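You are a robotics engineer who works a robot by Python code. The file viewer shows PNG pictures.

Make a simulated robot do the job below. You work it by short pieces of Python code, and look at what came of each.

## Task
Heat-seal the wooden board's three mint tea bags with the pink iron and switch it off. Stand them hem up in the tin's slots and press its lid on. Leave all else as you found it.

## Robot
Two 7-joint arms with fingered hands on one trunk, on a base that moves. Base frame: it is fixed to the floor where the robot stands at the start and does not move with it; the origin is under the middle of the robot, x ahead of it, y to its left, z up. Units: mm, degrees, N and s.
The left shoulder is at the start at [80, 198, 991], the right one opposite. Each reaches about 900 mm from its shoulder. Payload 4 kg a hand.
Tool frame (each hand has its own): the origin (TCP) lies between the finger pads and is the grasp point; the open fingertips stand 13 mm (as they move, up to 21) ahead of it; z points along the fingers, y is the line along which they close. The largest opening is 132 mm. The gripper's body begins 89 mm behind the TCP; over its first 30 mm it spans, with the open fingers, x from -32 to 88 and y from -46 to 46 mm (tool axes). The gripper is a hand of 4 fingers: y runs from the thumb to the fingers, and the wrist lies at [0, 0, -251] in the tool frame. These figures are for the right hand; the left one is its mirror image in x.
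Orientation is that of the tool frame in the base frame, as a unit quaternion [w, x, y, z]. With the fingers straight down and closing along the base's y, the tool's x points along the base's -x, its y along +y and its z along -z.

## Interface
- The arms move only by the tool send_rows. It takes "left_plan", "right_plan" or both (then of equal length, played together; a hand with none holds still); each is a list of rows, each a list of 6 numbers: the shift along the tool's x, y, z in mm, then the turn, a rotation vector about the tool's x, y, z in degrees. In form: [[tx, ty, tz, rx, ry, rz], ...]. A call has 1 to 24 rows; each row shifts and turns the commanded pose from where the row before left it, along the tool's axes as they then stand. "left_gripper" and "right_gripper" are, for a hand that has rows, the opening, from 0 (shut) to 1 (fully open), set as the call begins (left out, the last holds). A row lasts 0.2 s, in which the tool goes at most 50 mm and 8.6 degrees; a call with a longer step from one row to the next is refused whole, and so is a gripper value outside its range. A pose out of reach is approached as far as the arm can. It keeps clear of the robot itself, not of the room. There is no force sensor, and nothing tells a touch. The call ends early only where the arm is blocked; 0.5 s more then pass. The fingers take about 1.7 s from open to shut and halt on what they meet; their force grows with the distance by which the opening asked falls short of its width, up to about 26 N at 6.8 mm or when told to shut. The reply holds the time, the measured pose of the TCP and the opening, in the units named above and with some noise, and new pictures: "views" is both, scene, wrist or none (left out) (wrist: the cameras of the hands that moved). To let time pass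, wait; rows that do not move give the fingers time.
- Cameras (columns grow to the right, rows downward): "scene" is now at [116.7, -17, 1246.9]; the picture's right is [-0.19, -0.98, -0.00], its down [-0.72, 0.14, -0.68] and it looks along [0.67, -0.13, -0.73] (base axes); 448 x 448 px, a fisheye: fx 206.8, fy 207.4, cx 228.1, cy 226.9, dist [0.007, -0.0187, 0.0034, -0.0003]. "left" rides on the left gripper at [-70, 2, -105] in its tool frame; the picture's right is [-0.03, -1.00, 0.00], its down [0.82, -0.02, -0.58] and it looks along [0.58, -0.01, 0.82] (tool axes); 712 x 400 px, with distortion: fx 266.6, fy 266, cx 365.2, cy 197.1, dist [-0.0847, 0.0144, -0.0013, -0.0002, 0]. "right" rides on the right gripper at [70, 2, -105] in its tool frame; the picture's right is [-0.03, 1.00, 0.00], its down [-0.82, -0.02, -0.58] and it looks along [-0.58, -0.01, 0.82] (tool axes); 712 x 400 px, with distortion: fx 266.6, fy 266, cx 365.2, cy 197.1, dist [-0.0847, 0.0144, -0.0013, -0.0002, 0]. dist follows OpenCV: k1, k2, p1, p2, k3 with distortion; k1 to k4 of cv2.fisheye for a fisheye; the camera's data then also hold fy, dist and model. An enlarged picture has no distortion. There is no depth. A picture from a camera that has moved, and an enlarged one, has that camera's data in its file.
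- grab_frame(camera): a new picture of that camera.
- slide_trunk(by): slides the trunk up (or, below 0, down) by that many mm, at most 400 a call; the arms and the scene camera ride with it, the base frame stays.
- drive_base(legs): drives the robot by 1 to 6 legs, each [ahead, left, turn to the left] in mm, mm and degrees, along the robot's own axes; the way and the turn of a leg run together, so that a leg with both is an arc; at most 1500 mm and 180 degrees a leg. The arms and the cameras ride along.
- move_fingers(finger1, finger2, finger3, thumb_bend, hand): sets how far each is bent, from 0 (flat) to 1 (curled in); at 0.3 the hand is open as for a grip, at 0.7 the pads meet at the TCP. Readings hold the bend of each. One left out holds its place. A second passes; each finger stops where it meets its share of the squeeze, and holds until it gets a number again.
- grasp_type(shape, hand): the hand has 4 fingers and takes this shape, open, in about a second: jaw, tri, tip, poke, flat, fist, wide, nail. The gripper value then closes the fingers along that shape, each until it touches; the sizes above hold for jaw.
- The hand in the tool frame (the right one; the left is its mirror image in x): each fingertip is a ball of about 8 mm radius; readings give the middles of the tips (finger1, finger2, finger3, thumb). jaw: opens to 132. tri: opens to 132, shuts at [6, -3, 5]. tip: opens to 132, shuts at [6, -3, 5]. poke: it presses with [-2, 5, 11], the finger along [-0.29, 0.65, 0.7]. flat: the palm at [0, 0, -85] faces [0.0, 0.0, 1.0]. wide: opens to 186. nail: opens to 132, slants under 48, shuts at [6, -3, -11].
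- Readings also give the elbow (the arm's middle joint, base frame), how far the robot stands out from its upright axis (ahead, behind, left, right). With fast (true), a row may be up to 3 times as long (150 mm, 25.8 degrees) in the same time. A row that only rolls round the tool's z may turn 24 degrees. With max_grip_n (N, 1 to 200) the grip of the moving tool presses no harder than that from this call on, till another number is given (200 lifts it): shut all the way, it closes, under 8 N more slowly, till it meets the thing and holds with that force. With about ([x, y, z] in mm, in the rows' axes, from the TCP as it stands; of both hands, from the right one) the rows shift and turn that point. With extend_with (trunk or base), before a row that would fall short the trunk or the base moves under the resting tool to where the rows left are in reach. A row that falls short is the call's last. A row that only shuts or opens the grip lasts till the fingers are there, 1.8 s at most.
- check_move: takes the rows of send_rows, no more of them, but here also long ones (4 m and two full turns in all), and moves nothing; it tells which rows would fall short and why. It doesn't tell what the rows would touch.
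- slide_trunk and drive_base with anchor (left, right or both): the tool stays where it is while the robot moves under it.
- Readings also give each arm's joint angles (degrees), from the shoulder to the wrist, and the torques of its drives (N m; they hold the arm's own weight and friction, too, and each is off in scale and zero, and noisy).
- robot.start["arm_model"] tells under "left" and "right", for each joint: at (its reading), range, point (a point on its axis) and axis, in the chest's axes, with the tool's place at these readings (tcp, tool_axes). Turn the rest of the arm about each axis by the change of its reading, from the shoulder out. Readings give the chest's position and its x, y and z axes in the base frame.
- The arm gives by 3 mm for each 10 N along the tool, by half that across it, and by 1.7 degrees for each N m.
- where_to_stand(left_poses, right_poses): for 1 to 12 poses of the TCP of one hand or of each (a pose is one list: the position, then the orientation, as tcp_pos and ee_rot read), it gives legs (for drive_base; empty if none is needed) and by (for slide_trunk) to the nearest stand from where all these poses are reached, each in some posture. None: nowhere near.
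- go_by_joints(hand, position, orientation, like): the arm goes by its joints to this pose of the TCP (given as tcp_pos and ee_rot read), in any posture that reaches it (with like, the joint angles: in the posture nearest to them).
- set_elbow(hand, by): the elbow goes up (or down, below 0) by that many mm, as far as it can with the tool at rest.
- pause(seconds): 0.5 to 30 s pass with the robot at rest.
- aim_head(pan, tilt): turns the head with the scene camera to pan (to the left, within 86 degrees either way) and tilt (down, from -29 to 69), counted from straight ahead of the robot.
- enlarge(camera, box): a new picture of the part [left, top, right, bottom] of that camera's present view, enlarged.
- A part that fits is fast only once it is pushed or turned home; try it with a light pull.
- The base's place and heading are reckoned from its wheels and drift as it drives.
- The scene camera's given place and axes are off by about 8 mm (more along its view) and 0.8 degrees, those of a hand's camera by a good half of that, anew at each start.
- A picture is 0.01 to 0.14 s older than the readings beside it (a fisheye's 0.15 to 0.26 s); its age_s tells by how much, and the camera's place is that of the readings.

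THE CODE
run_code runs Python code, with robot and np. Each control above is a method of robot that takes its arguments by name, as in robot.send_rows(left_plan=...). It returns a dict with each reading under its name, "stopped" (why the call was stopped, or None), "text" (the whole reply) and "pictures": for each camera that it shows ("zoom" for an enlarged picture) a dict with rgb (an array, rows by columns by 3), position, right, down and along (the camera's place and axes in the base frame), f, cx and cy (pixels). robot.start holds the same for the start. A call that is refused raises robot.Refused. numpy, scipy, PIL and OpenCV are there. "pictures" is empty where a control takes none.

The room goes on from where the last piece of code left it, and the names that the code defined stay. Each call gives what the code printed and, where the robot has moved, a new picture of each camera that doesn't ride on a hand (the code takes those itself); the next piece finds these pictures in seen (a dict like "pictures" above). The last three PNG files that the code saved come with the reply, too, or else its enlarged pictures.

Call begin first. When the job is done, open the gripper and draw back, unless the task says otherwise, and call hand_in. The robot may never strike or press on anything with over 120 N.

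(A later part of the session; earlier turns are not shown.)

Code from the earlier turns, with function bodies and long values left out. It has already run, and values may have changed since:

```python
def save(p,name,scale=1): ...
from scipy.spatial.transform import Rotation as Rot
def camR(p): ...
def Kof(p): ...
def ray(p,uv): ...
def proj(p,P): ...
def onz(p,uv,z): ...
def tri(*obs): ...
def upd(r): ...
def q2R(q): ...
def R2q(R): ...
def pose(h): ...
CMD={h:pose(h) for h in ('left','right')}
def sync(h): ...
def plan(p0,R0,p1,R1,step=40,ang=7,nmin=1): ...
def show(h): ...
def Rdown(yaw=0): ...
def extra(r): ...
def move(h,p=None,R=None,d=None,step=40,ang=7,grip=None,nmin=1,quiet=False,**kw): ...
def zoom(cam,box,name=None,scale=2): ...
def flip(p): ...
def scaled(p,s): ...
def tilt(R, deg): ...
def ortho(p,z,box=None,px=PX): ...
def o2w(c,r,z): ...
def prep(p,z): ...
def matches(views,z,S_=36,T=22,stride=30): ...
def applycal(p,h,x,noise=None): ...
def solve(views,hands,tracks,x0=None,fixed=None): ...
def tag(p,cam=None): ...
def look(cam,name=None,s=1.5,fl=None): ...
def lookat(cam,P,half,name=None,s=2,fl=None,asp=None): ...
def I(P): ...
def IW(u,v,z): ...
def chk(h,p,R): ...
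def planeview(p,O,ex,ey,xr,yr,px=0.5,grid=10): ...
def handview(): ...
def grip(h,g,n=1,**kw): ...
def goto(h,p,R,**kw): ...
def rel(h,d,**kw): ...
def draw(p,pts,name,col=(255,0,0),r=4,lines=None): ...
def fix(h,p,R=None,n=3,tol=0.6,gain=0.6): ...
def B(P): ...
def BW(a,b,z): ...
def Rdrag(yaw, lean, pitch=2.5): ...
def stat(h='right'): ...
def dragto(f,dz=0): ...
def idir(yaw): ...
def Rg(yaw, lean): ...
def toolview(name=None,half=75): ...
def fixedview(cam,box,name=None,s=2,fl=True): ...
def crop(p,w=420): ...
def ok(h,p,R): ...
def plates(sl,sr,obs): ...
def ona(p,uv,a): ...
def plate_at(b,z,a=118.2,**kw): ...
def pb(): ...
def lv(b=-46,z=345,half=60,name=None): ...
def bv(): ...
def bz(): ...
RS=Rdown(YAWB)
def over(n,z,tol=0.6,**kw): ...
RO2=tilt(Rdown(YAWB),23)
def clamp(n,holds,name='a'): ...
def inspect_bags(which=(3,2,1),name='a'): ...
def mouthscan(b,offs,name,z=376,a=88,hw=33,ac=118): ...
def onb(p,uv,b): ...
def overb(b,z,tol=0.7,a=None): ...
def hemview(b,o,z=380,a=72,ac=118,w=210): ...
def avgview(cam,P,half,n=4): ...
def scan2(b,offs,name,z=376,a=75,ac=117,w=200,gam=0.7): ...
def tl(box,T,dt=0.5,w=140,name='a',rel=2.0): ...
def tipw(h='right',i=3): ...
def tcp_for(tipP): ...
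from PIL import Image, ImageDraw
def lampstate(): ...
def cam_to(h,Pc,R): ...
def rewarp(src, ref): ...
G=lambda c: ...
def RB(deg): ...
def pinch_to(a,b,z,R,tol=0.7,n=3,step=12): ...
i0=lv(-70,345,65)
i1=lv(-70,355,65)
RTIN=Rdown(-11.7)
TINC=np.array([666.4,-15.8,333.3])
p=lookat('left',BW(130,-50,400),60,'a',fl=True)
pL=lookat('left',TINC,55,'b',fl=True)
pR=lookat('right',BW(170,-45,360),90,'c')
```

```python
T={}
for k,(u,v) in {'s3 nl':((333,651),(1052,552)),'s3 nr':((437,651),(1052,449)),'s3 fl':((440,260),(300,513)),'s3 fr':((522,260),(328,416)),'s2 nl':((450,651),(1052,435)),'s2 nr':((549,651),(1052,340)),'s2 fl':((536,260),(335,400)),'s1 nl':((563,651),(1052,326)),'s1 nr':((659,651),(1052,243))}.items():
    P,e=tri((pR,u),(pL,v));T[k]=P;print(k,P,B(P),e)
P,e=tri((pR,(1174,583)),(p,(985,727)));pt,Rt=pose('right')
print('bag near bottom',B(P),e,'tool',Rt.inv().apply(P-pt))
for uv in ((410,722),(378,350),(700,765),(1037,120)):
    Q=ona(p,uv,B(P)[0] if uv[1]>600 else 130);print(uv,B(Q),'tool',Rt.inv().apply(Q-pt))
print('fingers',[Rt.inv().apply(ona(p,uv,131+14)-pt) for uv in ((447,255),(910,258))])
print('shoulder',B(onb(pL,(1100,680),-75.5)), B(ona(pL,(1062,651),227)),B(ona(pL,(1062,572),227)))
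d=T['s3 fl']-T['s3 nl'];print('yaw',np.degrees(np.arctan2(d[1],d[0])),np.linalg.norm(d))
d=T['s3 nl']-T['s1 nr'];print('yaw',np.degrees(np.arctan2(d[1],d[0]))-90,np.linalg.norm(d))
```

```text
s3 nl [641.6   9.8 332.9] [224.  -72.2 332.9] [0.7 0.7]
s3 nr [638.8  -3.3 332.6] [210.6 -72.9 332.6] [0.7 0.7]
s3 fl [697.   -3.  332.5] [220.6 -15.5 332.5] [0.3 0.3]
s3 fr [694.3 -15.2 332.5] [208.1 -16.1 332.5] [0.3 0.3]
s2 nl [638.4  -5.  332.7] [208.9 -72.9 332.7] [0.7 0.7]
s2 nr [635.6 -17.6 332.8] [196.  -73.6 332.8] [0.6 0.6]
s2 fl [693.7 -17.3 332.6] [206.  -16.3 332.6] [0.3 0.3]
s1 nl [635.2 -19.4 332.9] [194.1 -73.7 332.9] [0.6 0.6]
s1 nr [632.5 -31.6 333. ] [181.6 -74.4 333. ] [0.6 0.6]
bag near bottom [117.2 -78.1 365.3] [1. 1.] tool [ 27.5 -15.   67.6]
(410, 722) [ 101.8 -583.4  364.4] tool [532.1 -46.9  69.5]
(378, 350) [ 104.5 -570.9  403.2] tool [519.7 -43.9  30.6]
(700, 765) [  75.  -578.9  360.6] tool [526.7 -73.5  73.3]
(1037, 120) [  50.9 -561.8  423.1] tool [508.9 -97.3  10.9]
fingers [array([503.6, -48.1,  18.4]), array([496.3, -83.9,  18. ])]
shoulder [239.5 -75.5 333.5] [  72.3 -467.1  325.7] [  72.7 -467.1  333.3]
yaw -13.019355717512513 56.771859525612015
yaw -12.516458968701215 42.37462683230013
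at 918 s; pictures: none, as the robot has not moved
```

```python
TY=-12.7
TU=np.array([np.cos(np.radians(TY)),np.sin(np.radians(TY)),0]);TV=np.array([-TU[1],TU[0],0])
TC=np.array([664.7,-17.5,0.])
def TW(u,v,z): return TC+u*TU+v*TV+np.array([0,0,z])
def TT(P): return np.array([(P-TC)@TU,(P-TC)@TV,P[2]])
def onpl(p,uv,P0,n):
    o,d=ray(p,uv);return o+d*((np.array(P0)-o)@n)/(d@n)
def RTl(deg,pitch=0,yaw=0): # deg>0: wrist leans to the right (-TV)
    return Rot.from_rotvec(np.radians(deg)*TU)*Rot.from_rotvec(np.radians(pitch)*TV)*Rdown(TY+yaw)
for k,P in T.items(): print(k,TT(P))
n=Rt.apply([0,1,0])
for uv,yy in (((410,722),-15),((985,727),-15),((700,765),-12),((378,350),-5),((1015,300),-5)):
    Q=onpl(p,uv,pt+Rt.apply([0,yy,0]),n);print(uv,'tool',Rt.inv().apply(Q-pt))
R1=RTl(12);bot=np.array([1.5,-13.5,68.])
print(R1.apply(bot-[0,0,7]))
def bot_to(u,v,z,R,tol=0.7,n=3,step=15,ang=5):
    t=TW(u,v,z)-R.apply(bot)
    p,Rm=pose('right');e=CMD['right'][0]-p
    if np.linalg.norm(e)>7: e=e*0
    move('right',t+e,R,quiet=True,step=step,ang=ang)
    if n: fix('right',t,R,n=n,tol=tol,gain=0.5)
    p,Rm=pose('right');print('bottom at',TT(p+Rm.apply(bot)),'pinch',TT(p+Rm.apply([0,0,7])))
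bot_to(0,-14.7,366,R1,n=0)
bot_to(0,-14.7,348,R1)
pL=lookat('left',TW(0,-14,355),60,'a',fl=True)
pR=lookat('right',TW(-10,-10,350),50,'b')
```

```text
s3 nl [-28.5  21.5 332.9]
s3 nr [-28.4   8.2 332.6]
s3 fl [ 28.3  21.2 332.5]
s3 fr [ 28.4   8.8 332.5]
s2 nl [-28.4   6.4 332.7]
s2 nr [-28.4  -6.5 332.8]
s2 fl [ 28.3   6.6 332.6]
s1 nl [-28.4  -8.3 332.9]
s1 nr [-28.4 -20.8 333. ]
(410, 722) tool [-25.5 -15.   69.2]
(985, 727) tool [ 28.4 -15.   67.9]
(700, 765) tool [  2.  -12.   71.3]
(378, 350) tool [-25.9  -5.   30.9]
(1015, 300) tool [28.3 -5.  25.2]
[ -1.6  -0.2 -62.5]
bottom at [ -0.7 -14.  365.6] pinch [  0.9 -13.5 428.1]
right at [663.2 -33.6 417.5] off [ 0.5 -0.5  0.2] rot [-0.1  0.1  0. ]
bottom at [  0.5 -15.2 348.2] pinch [  2.1 -14.6 410.7]
at 925 s; pictures: scene, a.png, b.png
```

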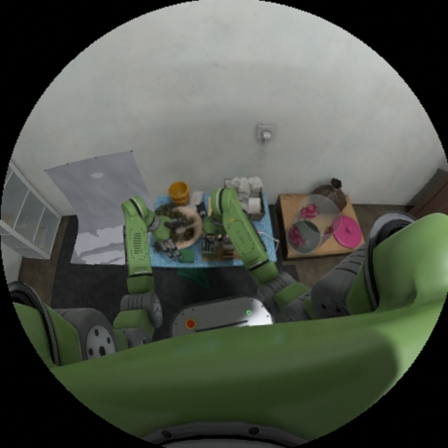

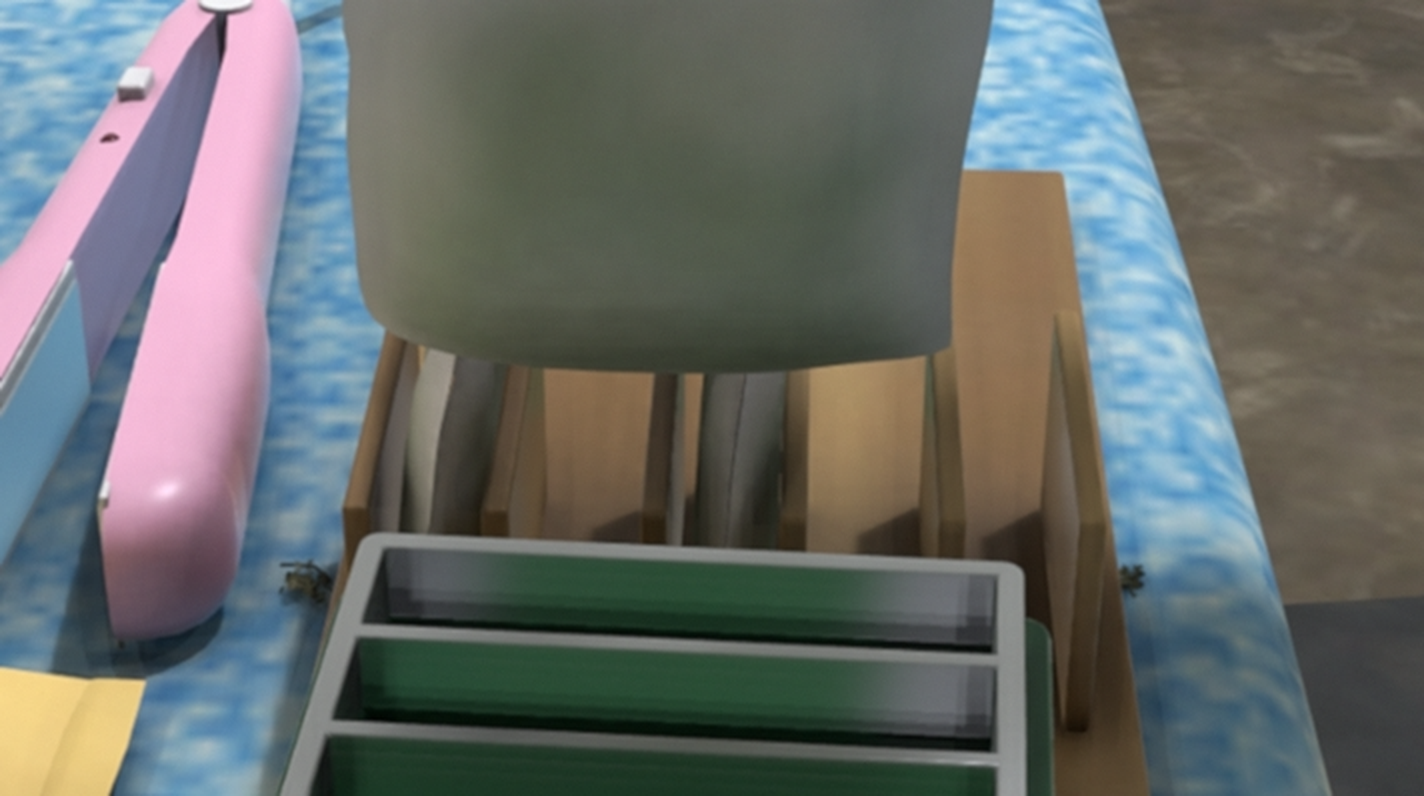

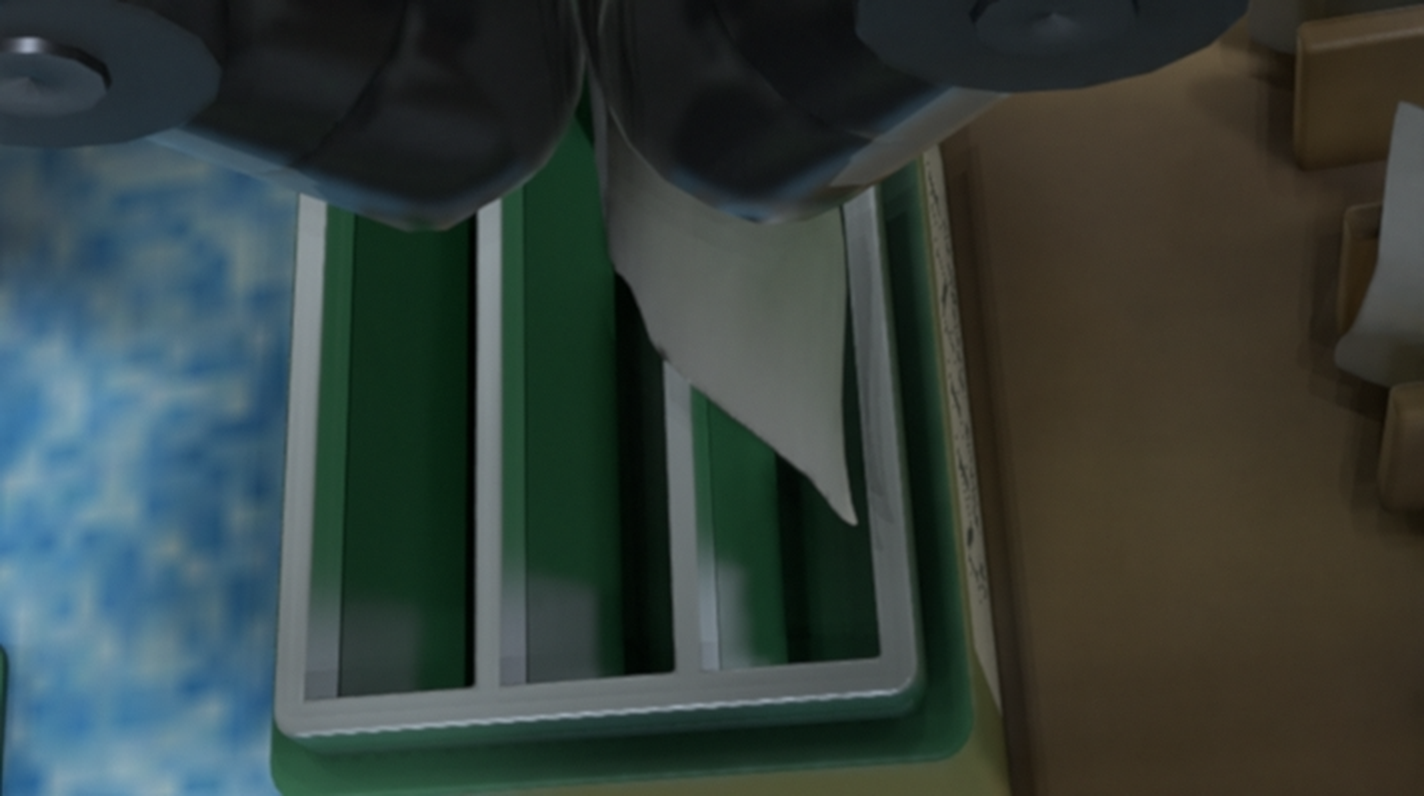

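```python
for k,(u,v) in {'bag nb':((855,524),(950,346)),'s1 nr':((879,656),(994,575)),'s1 nl':((700,670),(996,654)),'s2 nl':((498,685),(997,752))}.items():
    P,e=tri((pR,u),(pL,v));print(k,TT(P),e)
for uv in ((383,548),(362,624)): print('far',TT(onz(pL,uv,333)))
for v in (-14,-19):
  print(v,[TT(onpl(pL,uv,TW(0,v,0),TV)).round(1).tolist() for uv in ((375,318),(358,270),(345,30),(670,372),(950,346),(962,180),(992,10))])
```

```text
bag nb [-24.  -20.1 357. ] [0.5 0.5]
s1 nr [-28.1 -18.6 334.4] [0.6 0.6]
s1 nl [-28.2  -5.9 334.4] [0.7 0.7]
s2 nl [-28.3   8.8 334.5] [0.8 0.8]
far [ 28.1 -19.9 333. ]
far [ 27.9  -7.3 333. ]
-14 [[26.4, -14.0, 360.6], [27.7, -14.0, 365.3], [27.5, -14.0, 387.5], [0.7, -14.0, 356.6], [-23.5, -14.0, 360.5], [-23.7, -14.0, 376.3], [-25.4, -14.0, 391.6]]
-19 [[27.4, -19.0, 357.9], [28.7, -19.0, 362.6], [28.6, -19.0, 385.3], [1.2, -19.0, 353.8], [-23.5, -19.0, 357.7], [-23.8, -19.0, 373.9], [-25.5, -19.0, 389.5]]
at 925 s; pictures: none, as the robot has not moved
```

```python
pL=lookat('left',TW(0,-14,385),85,'a',fl=True)
pR=lookat('right',TW(-10,-10,385),60,'b')
zoom('scene',[190,215,250,275],'c.png');stat()
```

```text
pos [663.2 -33.6 417.5] err [-0.   2.4 -2.2] tips [[17.6, 9.1, 7.3], [-17.9, 8.4, 9.1], [-17.6, -7.6, 6.8], [18.8, -7.9, 6.6]] tq [0.4, 9.12, 9.56, 6.24, 0.16, 0.1, 0.0] open 0.2
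at 930 s; pictures: a.png, b.png, c.png
```

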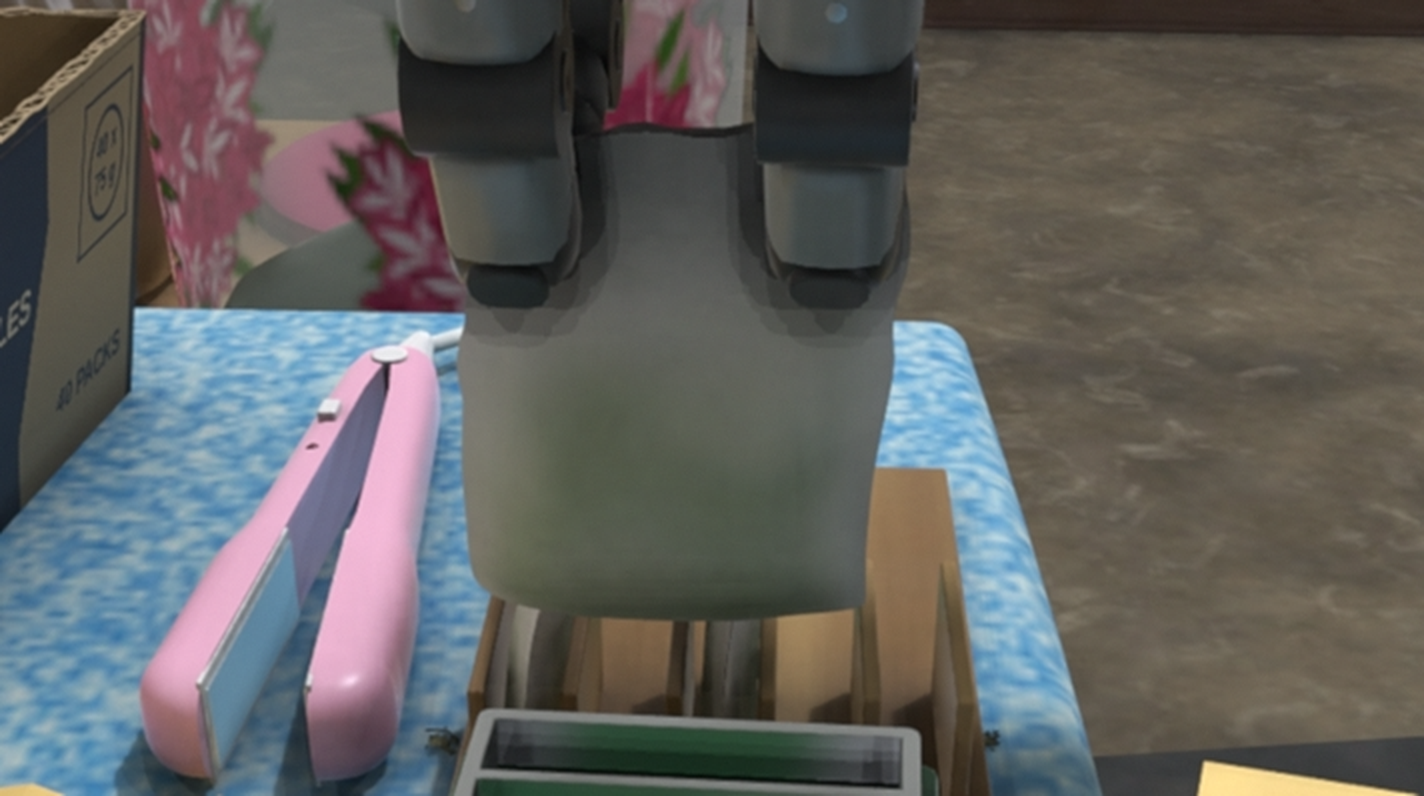

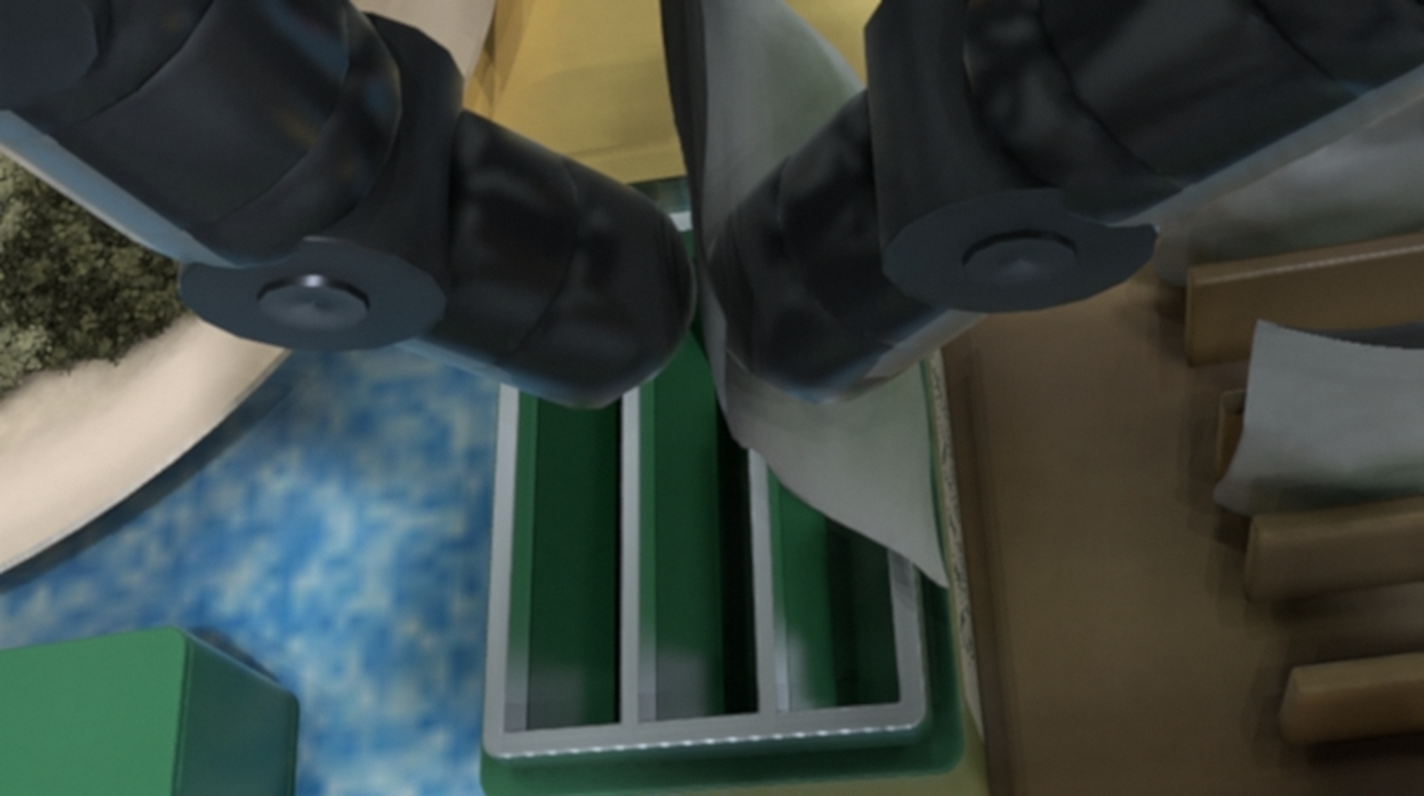

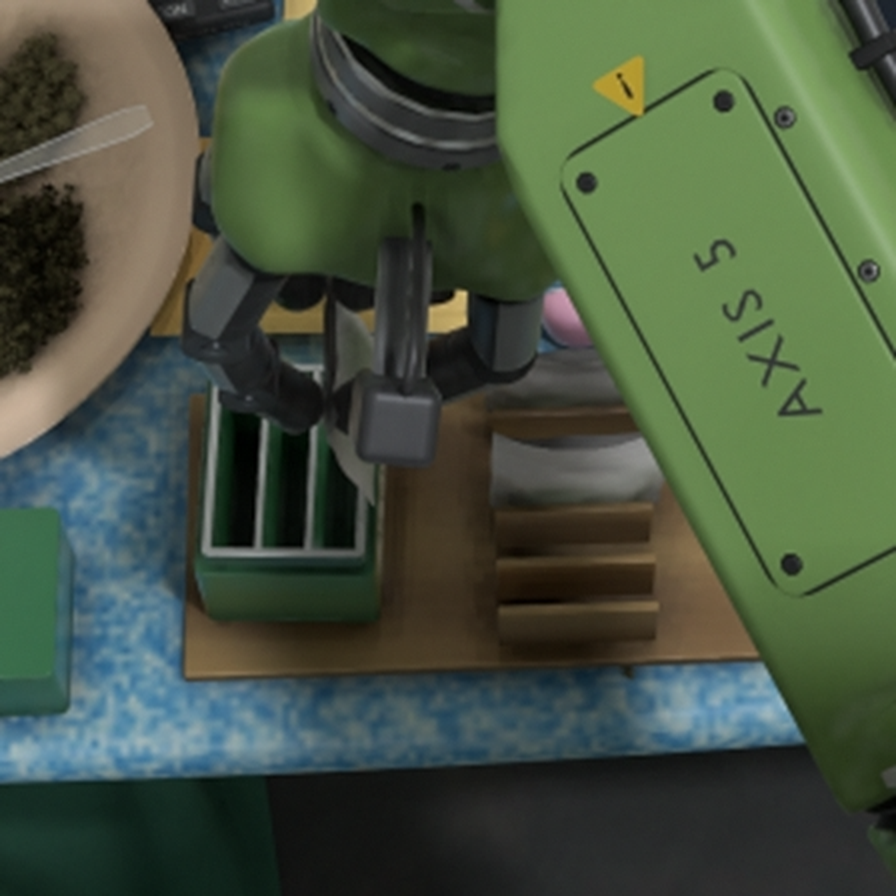

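```python
pic=robot.grab_frame(camera='right')['pictures']['right'];uv=proj(pic,TW(-15,-14,375));print(uv)
BOXB=[int(uv[0]-106),int(uv[1]-60),int(uv[0]+106),int(uv[1]+60)]
def series(n,dt=0.5,name='a',w=360):
    ims=[]
    for i in range(n):
        ims.append(crop(fixedview('right',BOXB),w));r=upd(robot.pause(seconds=dt));print(round(r['time'],1),r['right_fingertips'],r['right_bend'])
    Image.fromarray(np.hstack(ims)).save(name+'.png')
series(5)
```

```text
[353.6 123.3]
932.7 [[17.6, 9.1, 7.3], [-17.5, 9.4, 9.0], [-18.6, -6.7, 5.0], [18.8, -7.9, 6.6]] [0.68, 0.67, 0.71, 0.7]
933.4 [[17.6, 9.1, 7.3], [-17.5, 9.4, 9.0], [-18.6, -6.7, 5.0], [18.8, -7.9, 6.6]] [0.68, 0.67, 0.71, 0.7]
934.2 [[17.6, 9.1, 7.3], [-17.5, 9.4, 9.0], [-18.6, -6.7, 5.0], [18.8, -7.9, 6.6]] [0.68, 0.67, 0.71, 0.7]
935.0 [[17.6, 9.1, 7.3], [-17.5, 9.4, 9.0], [-18.6, -6.7, 5.0], [18.8, -7.9, 6.6]] [0.68, 0.67, 0.71, 0.7]
935.7 [[17.6, 9.1, 7.3], [-17.5, 9.4, 9.0], [-18.6, -6.7, 5.0], [18.8, -7.9, 6.6]] [0.68, 0.67, 0.71, 0.7]
at 936 s; pictures: scene, a.png
```

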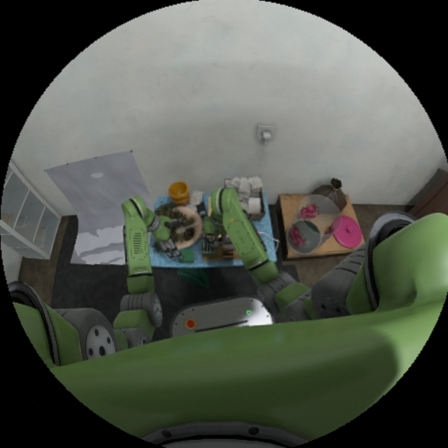

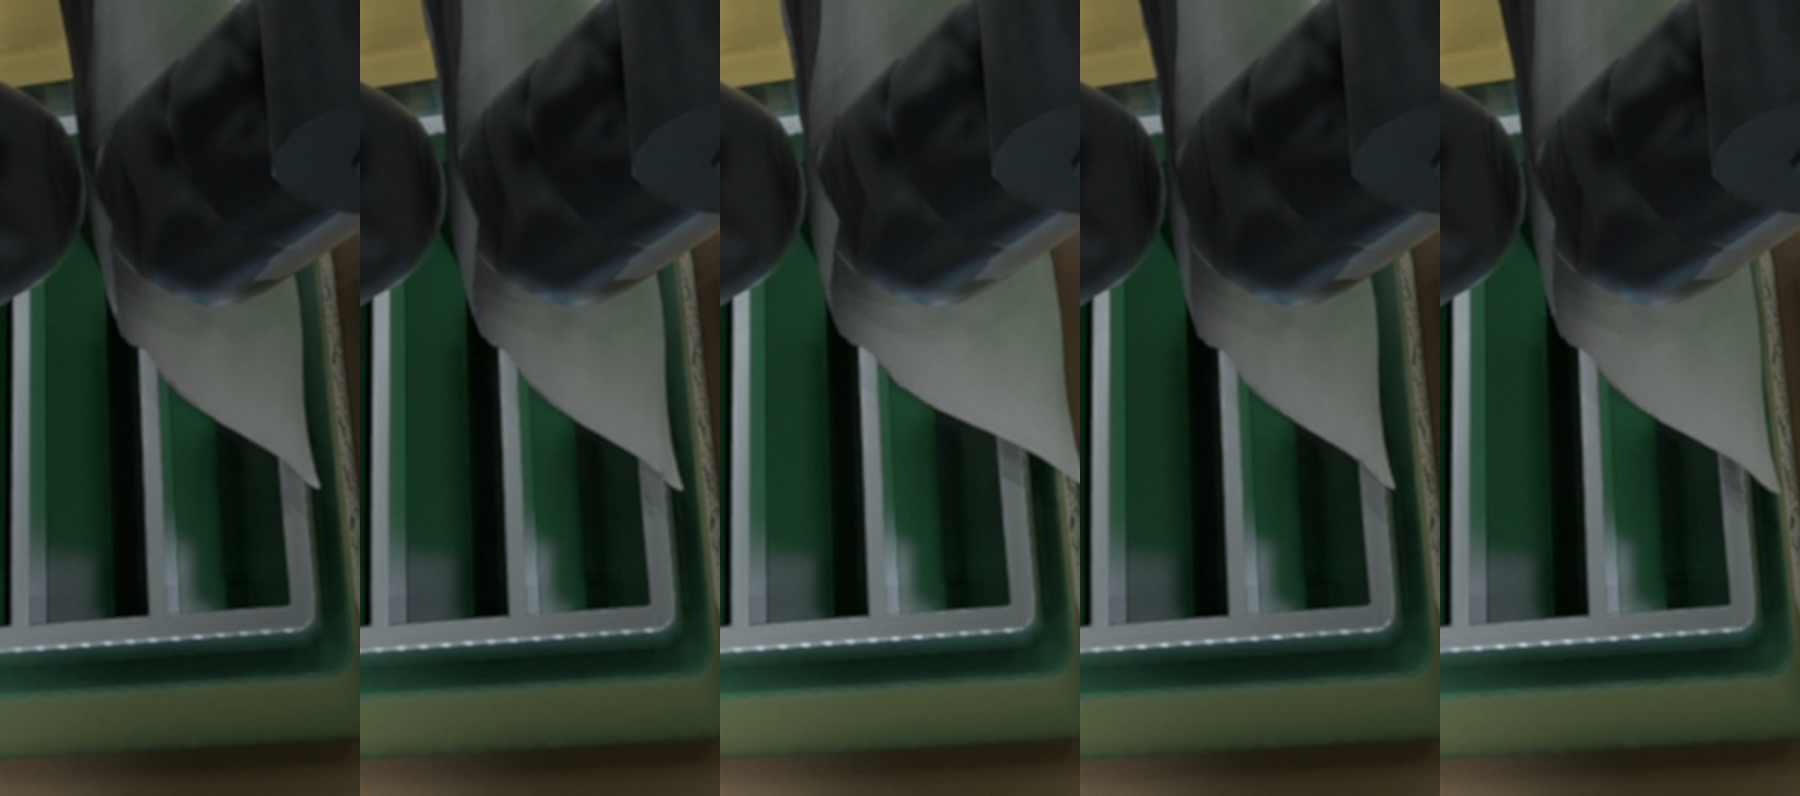

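```python
pt,Rt=pose('right')
bot=Rt.inv().apply(TW(2,-25,357)-pt);print(bot)
R1=RTl(19)
bot_to(0,-12.8,352,R1,n=0)
bot_to(0,-12.8,342,R1,n=1)
pL=lookat('left',TW(0,-14,355),60,'a',fl=True)
pR=lookat('right',TW(-10,-10,350),50,'b')
```

```text
[ -0.1 -21.2  57.4]
bottom at [  0.5 -13.6 352.5] pinch [  0.2  -9.7 407. ]
right at [661.3 -29.5 403. ] off [-0.8 -0.9 -0.1] rot [ 0.1 -0.2  0.2]
bottom at [ -0.4 -13.7 341.9] pinch [ -0.7 -10.2 396.4]
at 941 s; pictures: scene, a.png, b.png
```

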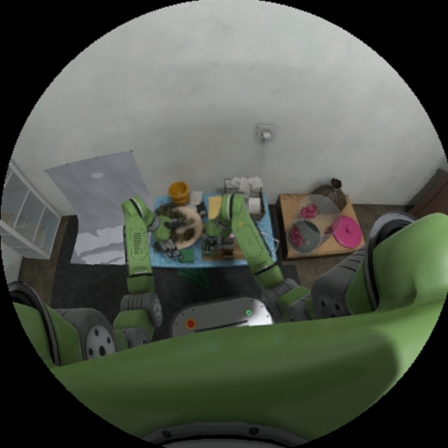

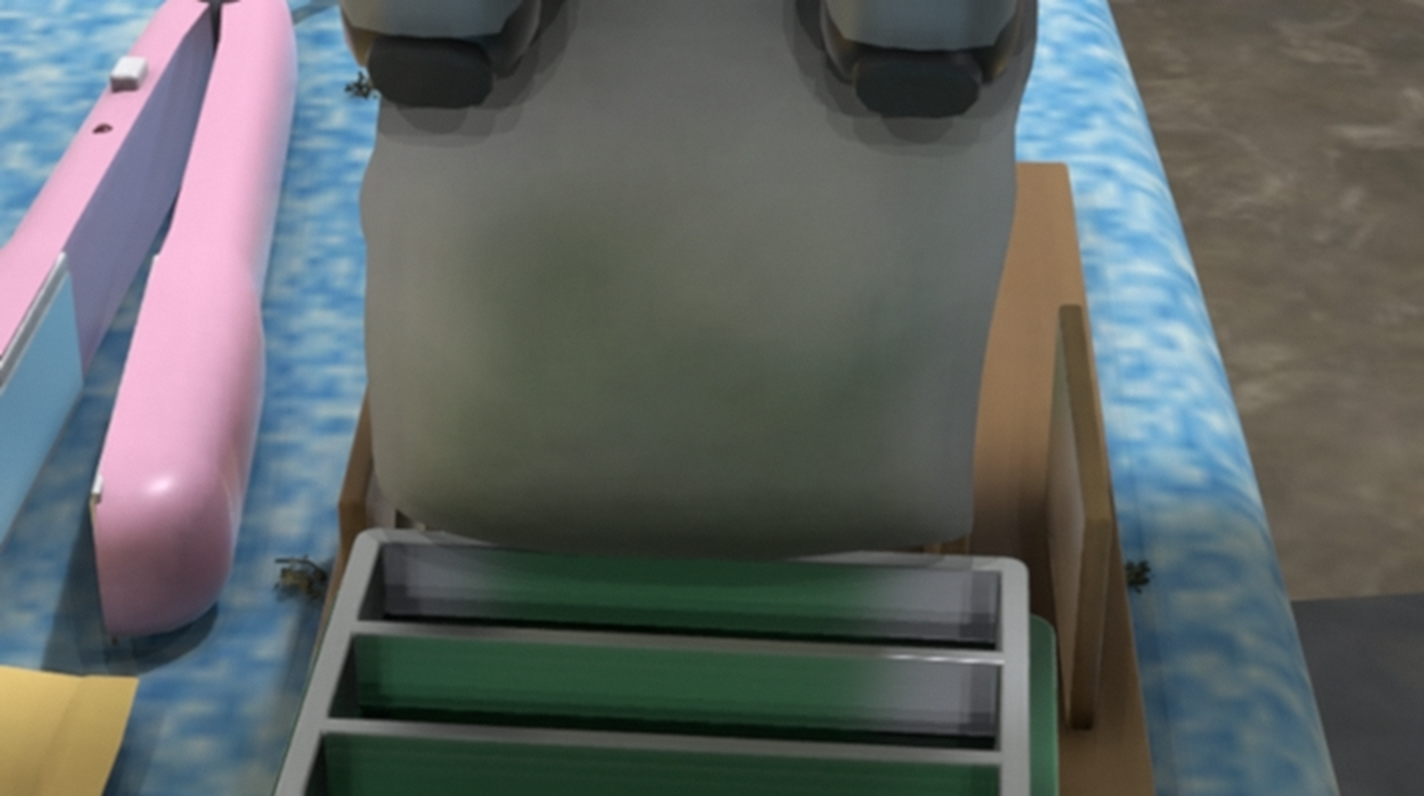

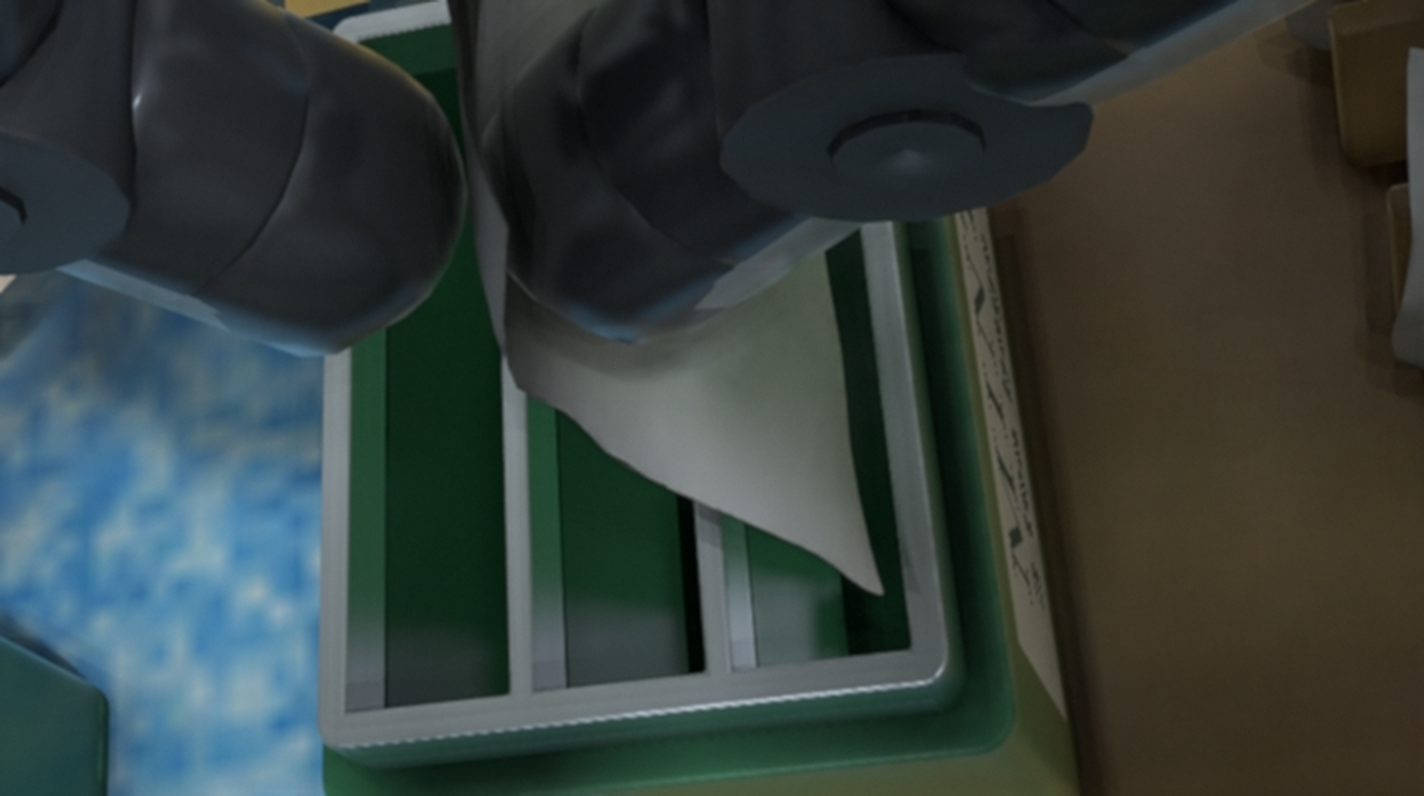

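```python
Q={}
for k,(u,v) in {'bag nb':((882,595),(972,535)),'s1 nr':((910,648),(1000,573)),'s1 nl':((724,672),(1002,652))}.items():
    P,e=tri((pR,u),(pL,v));Q[k]=TT(P);print(k,TT(P),e)
far=TT(onpl(pL,(374,460),TW(0,-15,0),TV));fs=TT(onz(pL,(372,583),333.5));print(far,fs)
dv=(Q['s1 nr'][1]+Q['s1 nl'][1])/2-1.5-Q['bag nb'][1]
du=((Q['s1 nr'][0]-Q['bag nb'][0])+(fs[0]-far[0]))/2
print(du,dv)
du=np.clip(du,-2,2);dv=np.clip(dv,-5,5)
move('right',d=du*TU+dv*TV,quiet=True)
move('right',d=[0,0,-13],quiet=True,step=5)
pL=lookat('left',TW(0,-14,350),60,'a',fl=True)
pR=lookat('right',TW(-10,-10,340),50,'b')
```

```text
bag nb [-25.5 -18.3 338.4] [0.7 0.7]
s1 nr [-28.1 -19.  334. ] [0.8 0.8]
s1 nl [-28.4  -5.9 334.4] [0.7 0.7]
[ 27.1 -15.  345. ] [ 27.5 -12.6 333.5]
-1.137363856429893 4.320656129359934
at 946 s; pictures: scene, a.png, b.png
```

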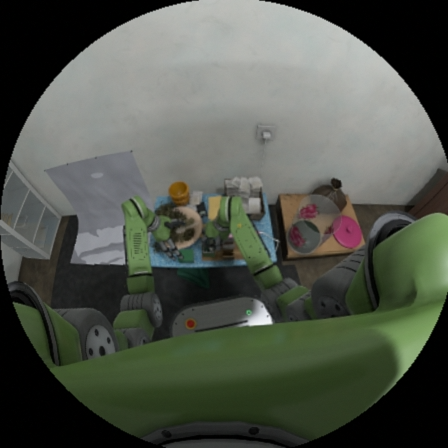

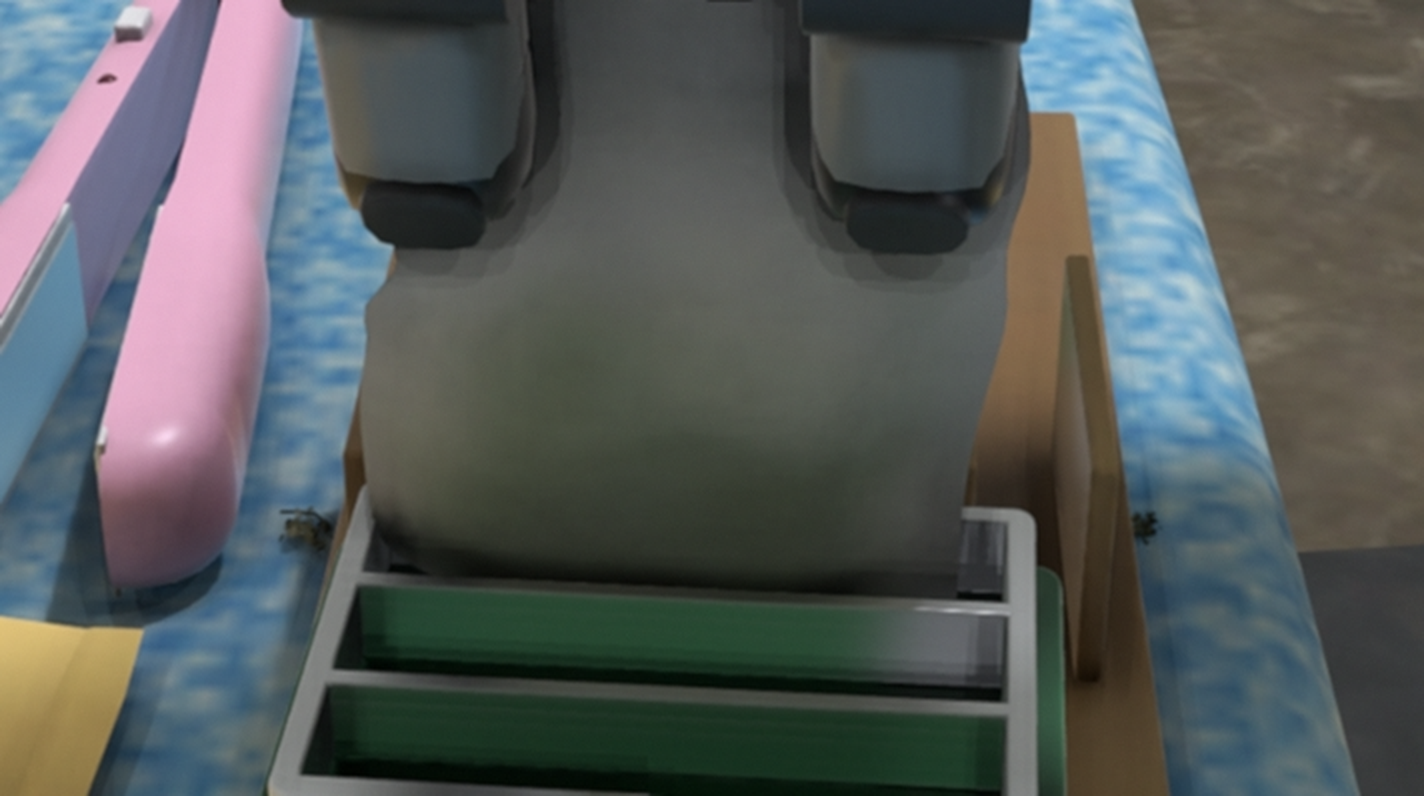

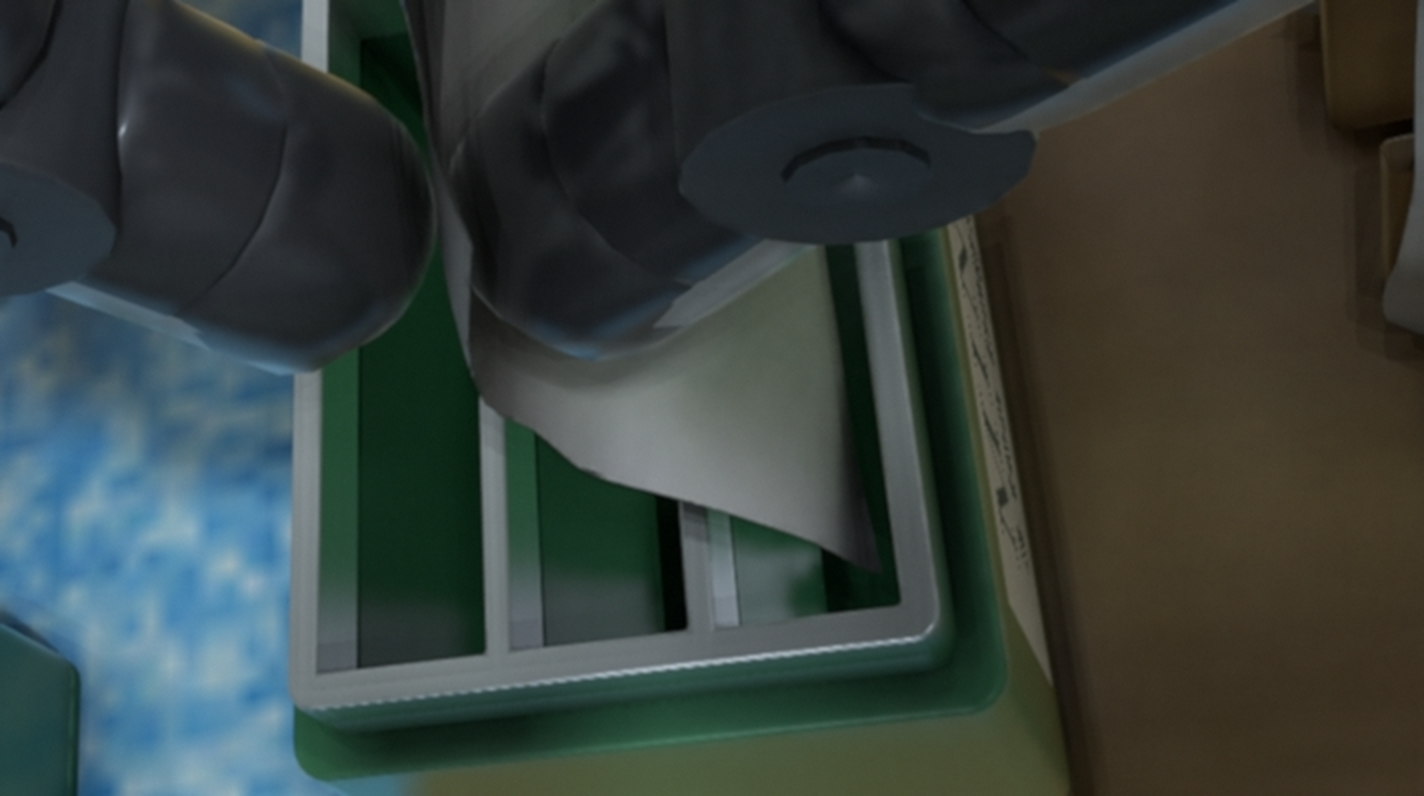

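```python
def pinchT(u,v,z,R,step=6,ang=3,n=0):
    t=TW(u,v,z)-R.apply([0,0,7])
    p,Rm=pose('right');e=CMD['right'][0]-p
    if np.linalg.norm(e)>7: e=e*0
    move('right',t+e,R,quiet=True,step=step,ang=ang)
    if n: fix('right',t,R,n=n,tol=0.7,gain=0.5)
    p,Rm=pose('right');print('pinch',TT(p+Rm.apply([0,0,7])))
p_,R_=pose('right');c=TT(p_+R_.apply([0,0,7]));print(c)
pinchT(c[0]-1.5,-11.5,378,RTl(19))
pinchT(c[0]-1.5,-12.8,362,RTl(16))
pL=lookat('left',TW(0,-14,350),60,'a',fl=True)
pR=lookat('right',TW(-10,-10,340),50,'b')
```

```text
[ -0.5  -3.6 382.3]
pinch [ -1.4 -12.9 378.7]
pinch [ -2.7 -11.4 362.6]
at 951 s; pictures: scene, a.png, b.png
```

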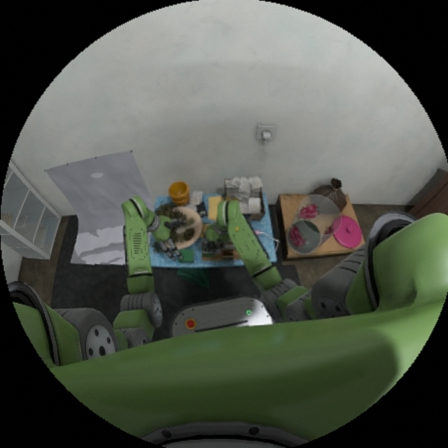

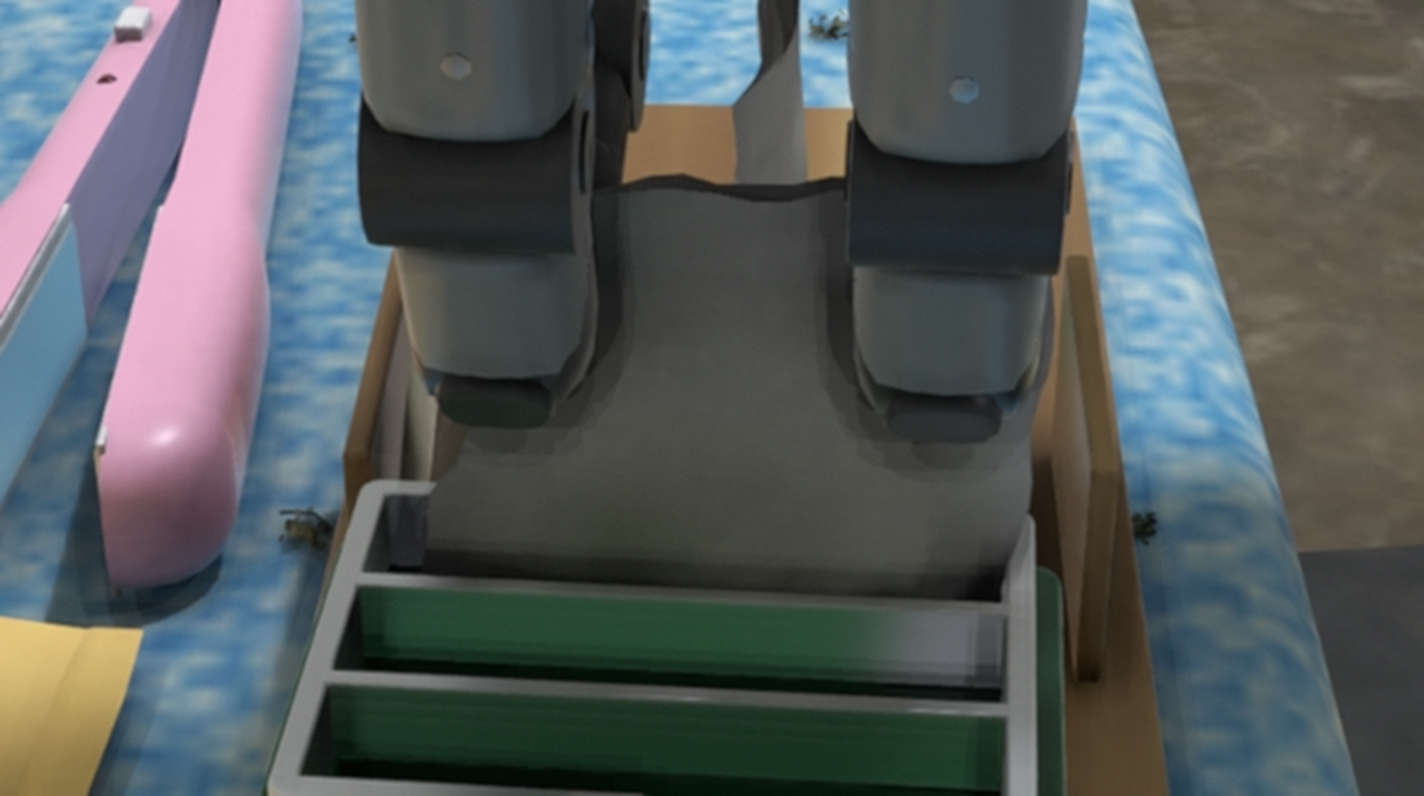

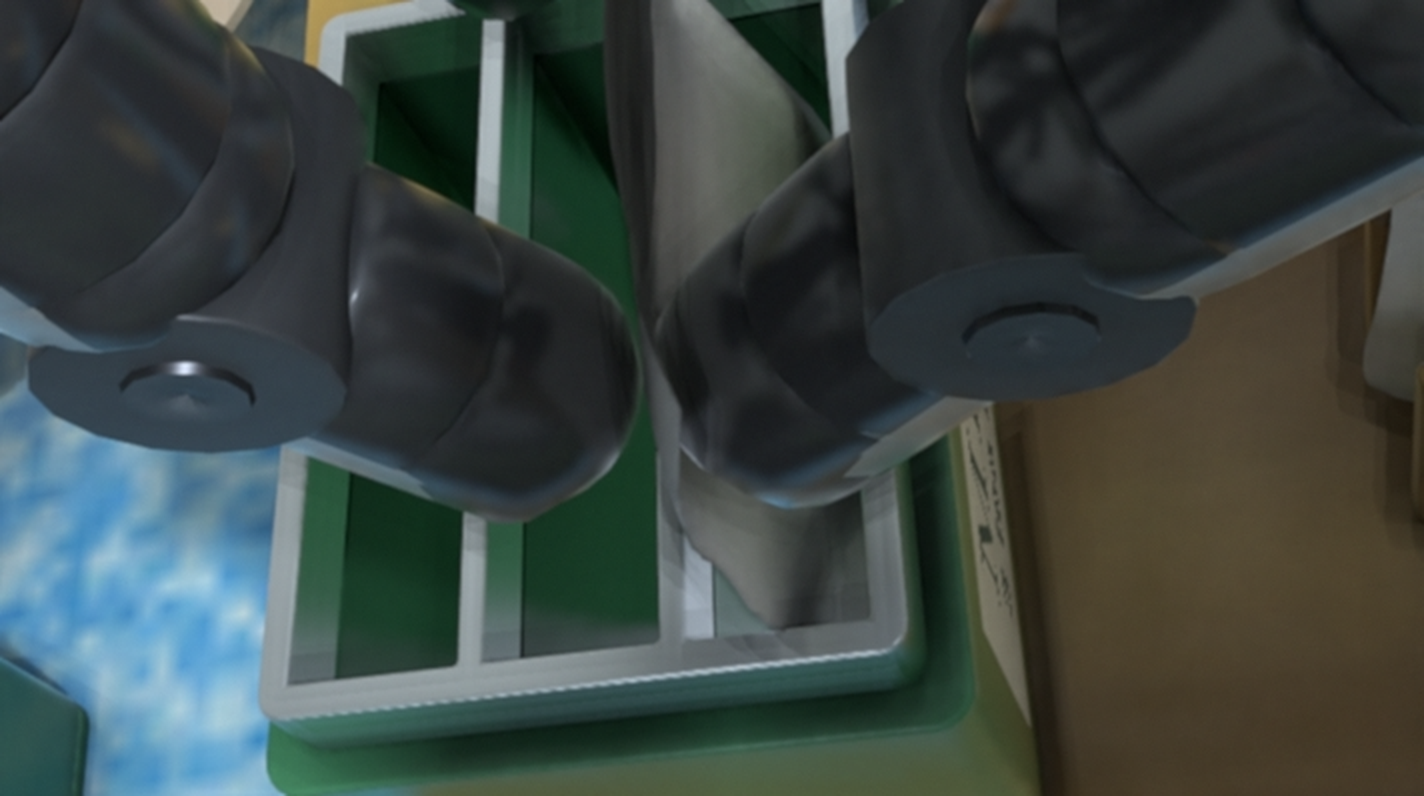

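```python
pinchT(0,-13,360,RTl(14))
pinchT(0,-13,349.5,RTl(10))
i0=lookat('left',TW(0,-14,345),60,None,fl=True)
r=grip('right',12/132,n=3,max_grip_n=200);upd(robot.pause(seconds=0.6))
i1=lookat('left',TW(0,-14,345),60,None,fl=True)
Image.fromarray(np.vstack([i0['rgb'][100:700],i1['rgb'][100:700]]).astype(np.uint8)).save('a.png')
pR=lookat('right',TW(-10,-10,340),50,'b')
```

```text
pinch [ -0.5 -15.1 359.5]
pinch [  0.2 -13.3 350.7]
open 13.5 bend [0.66, 0.66, 0.66, 0.66] [[17.8, 14.2, 4.7], [-18.4, 15.3, 4.2], [-18.2, -14.1, 4.4], [17.9, -13.6, 4.9]] []
at 958 s; pictures: scene, a.png, b.png
```

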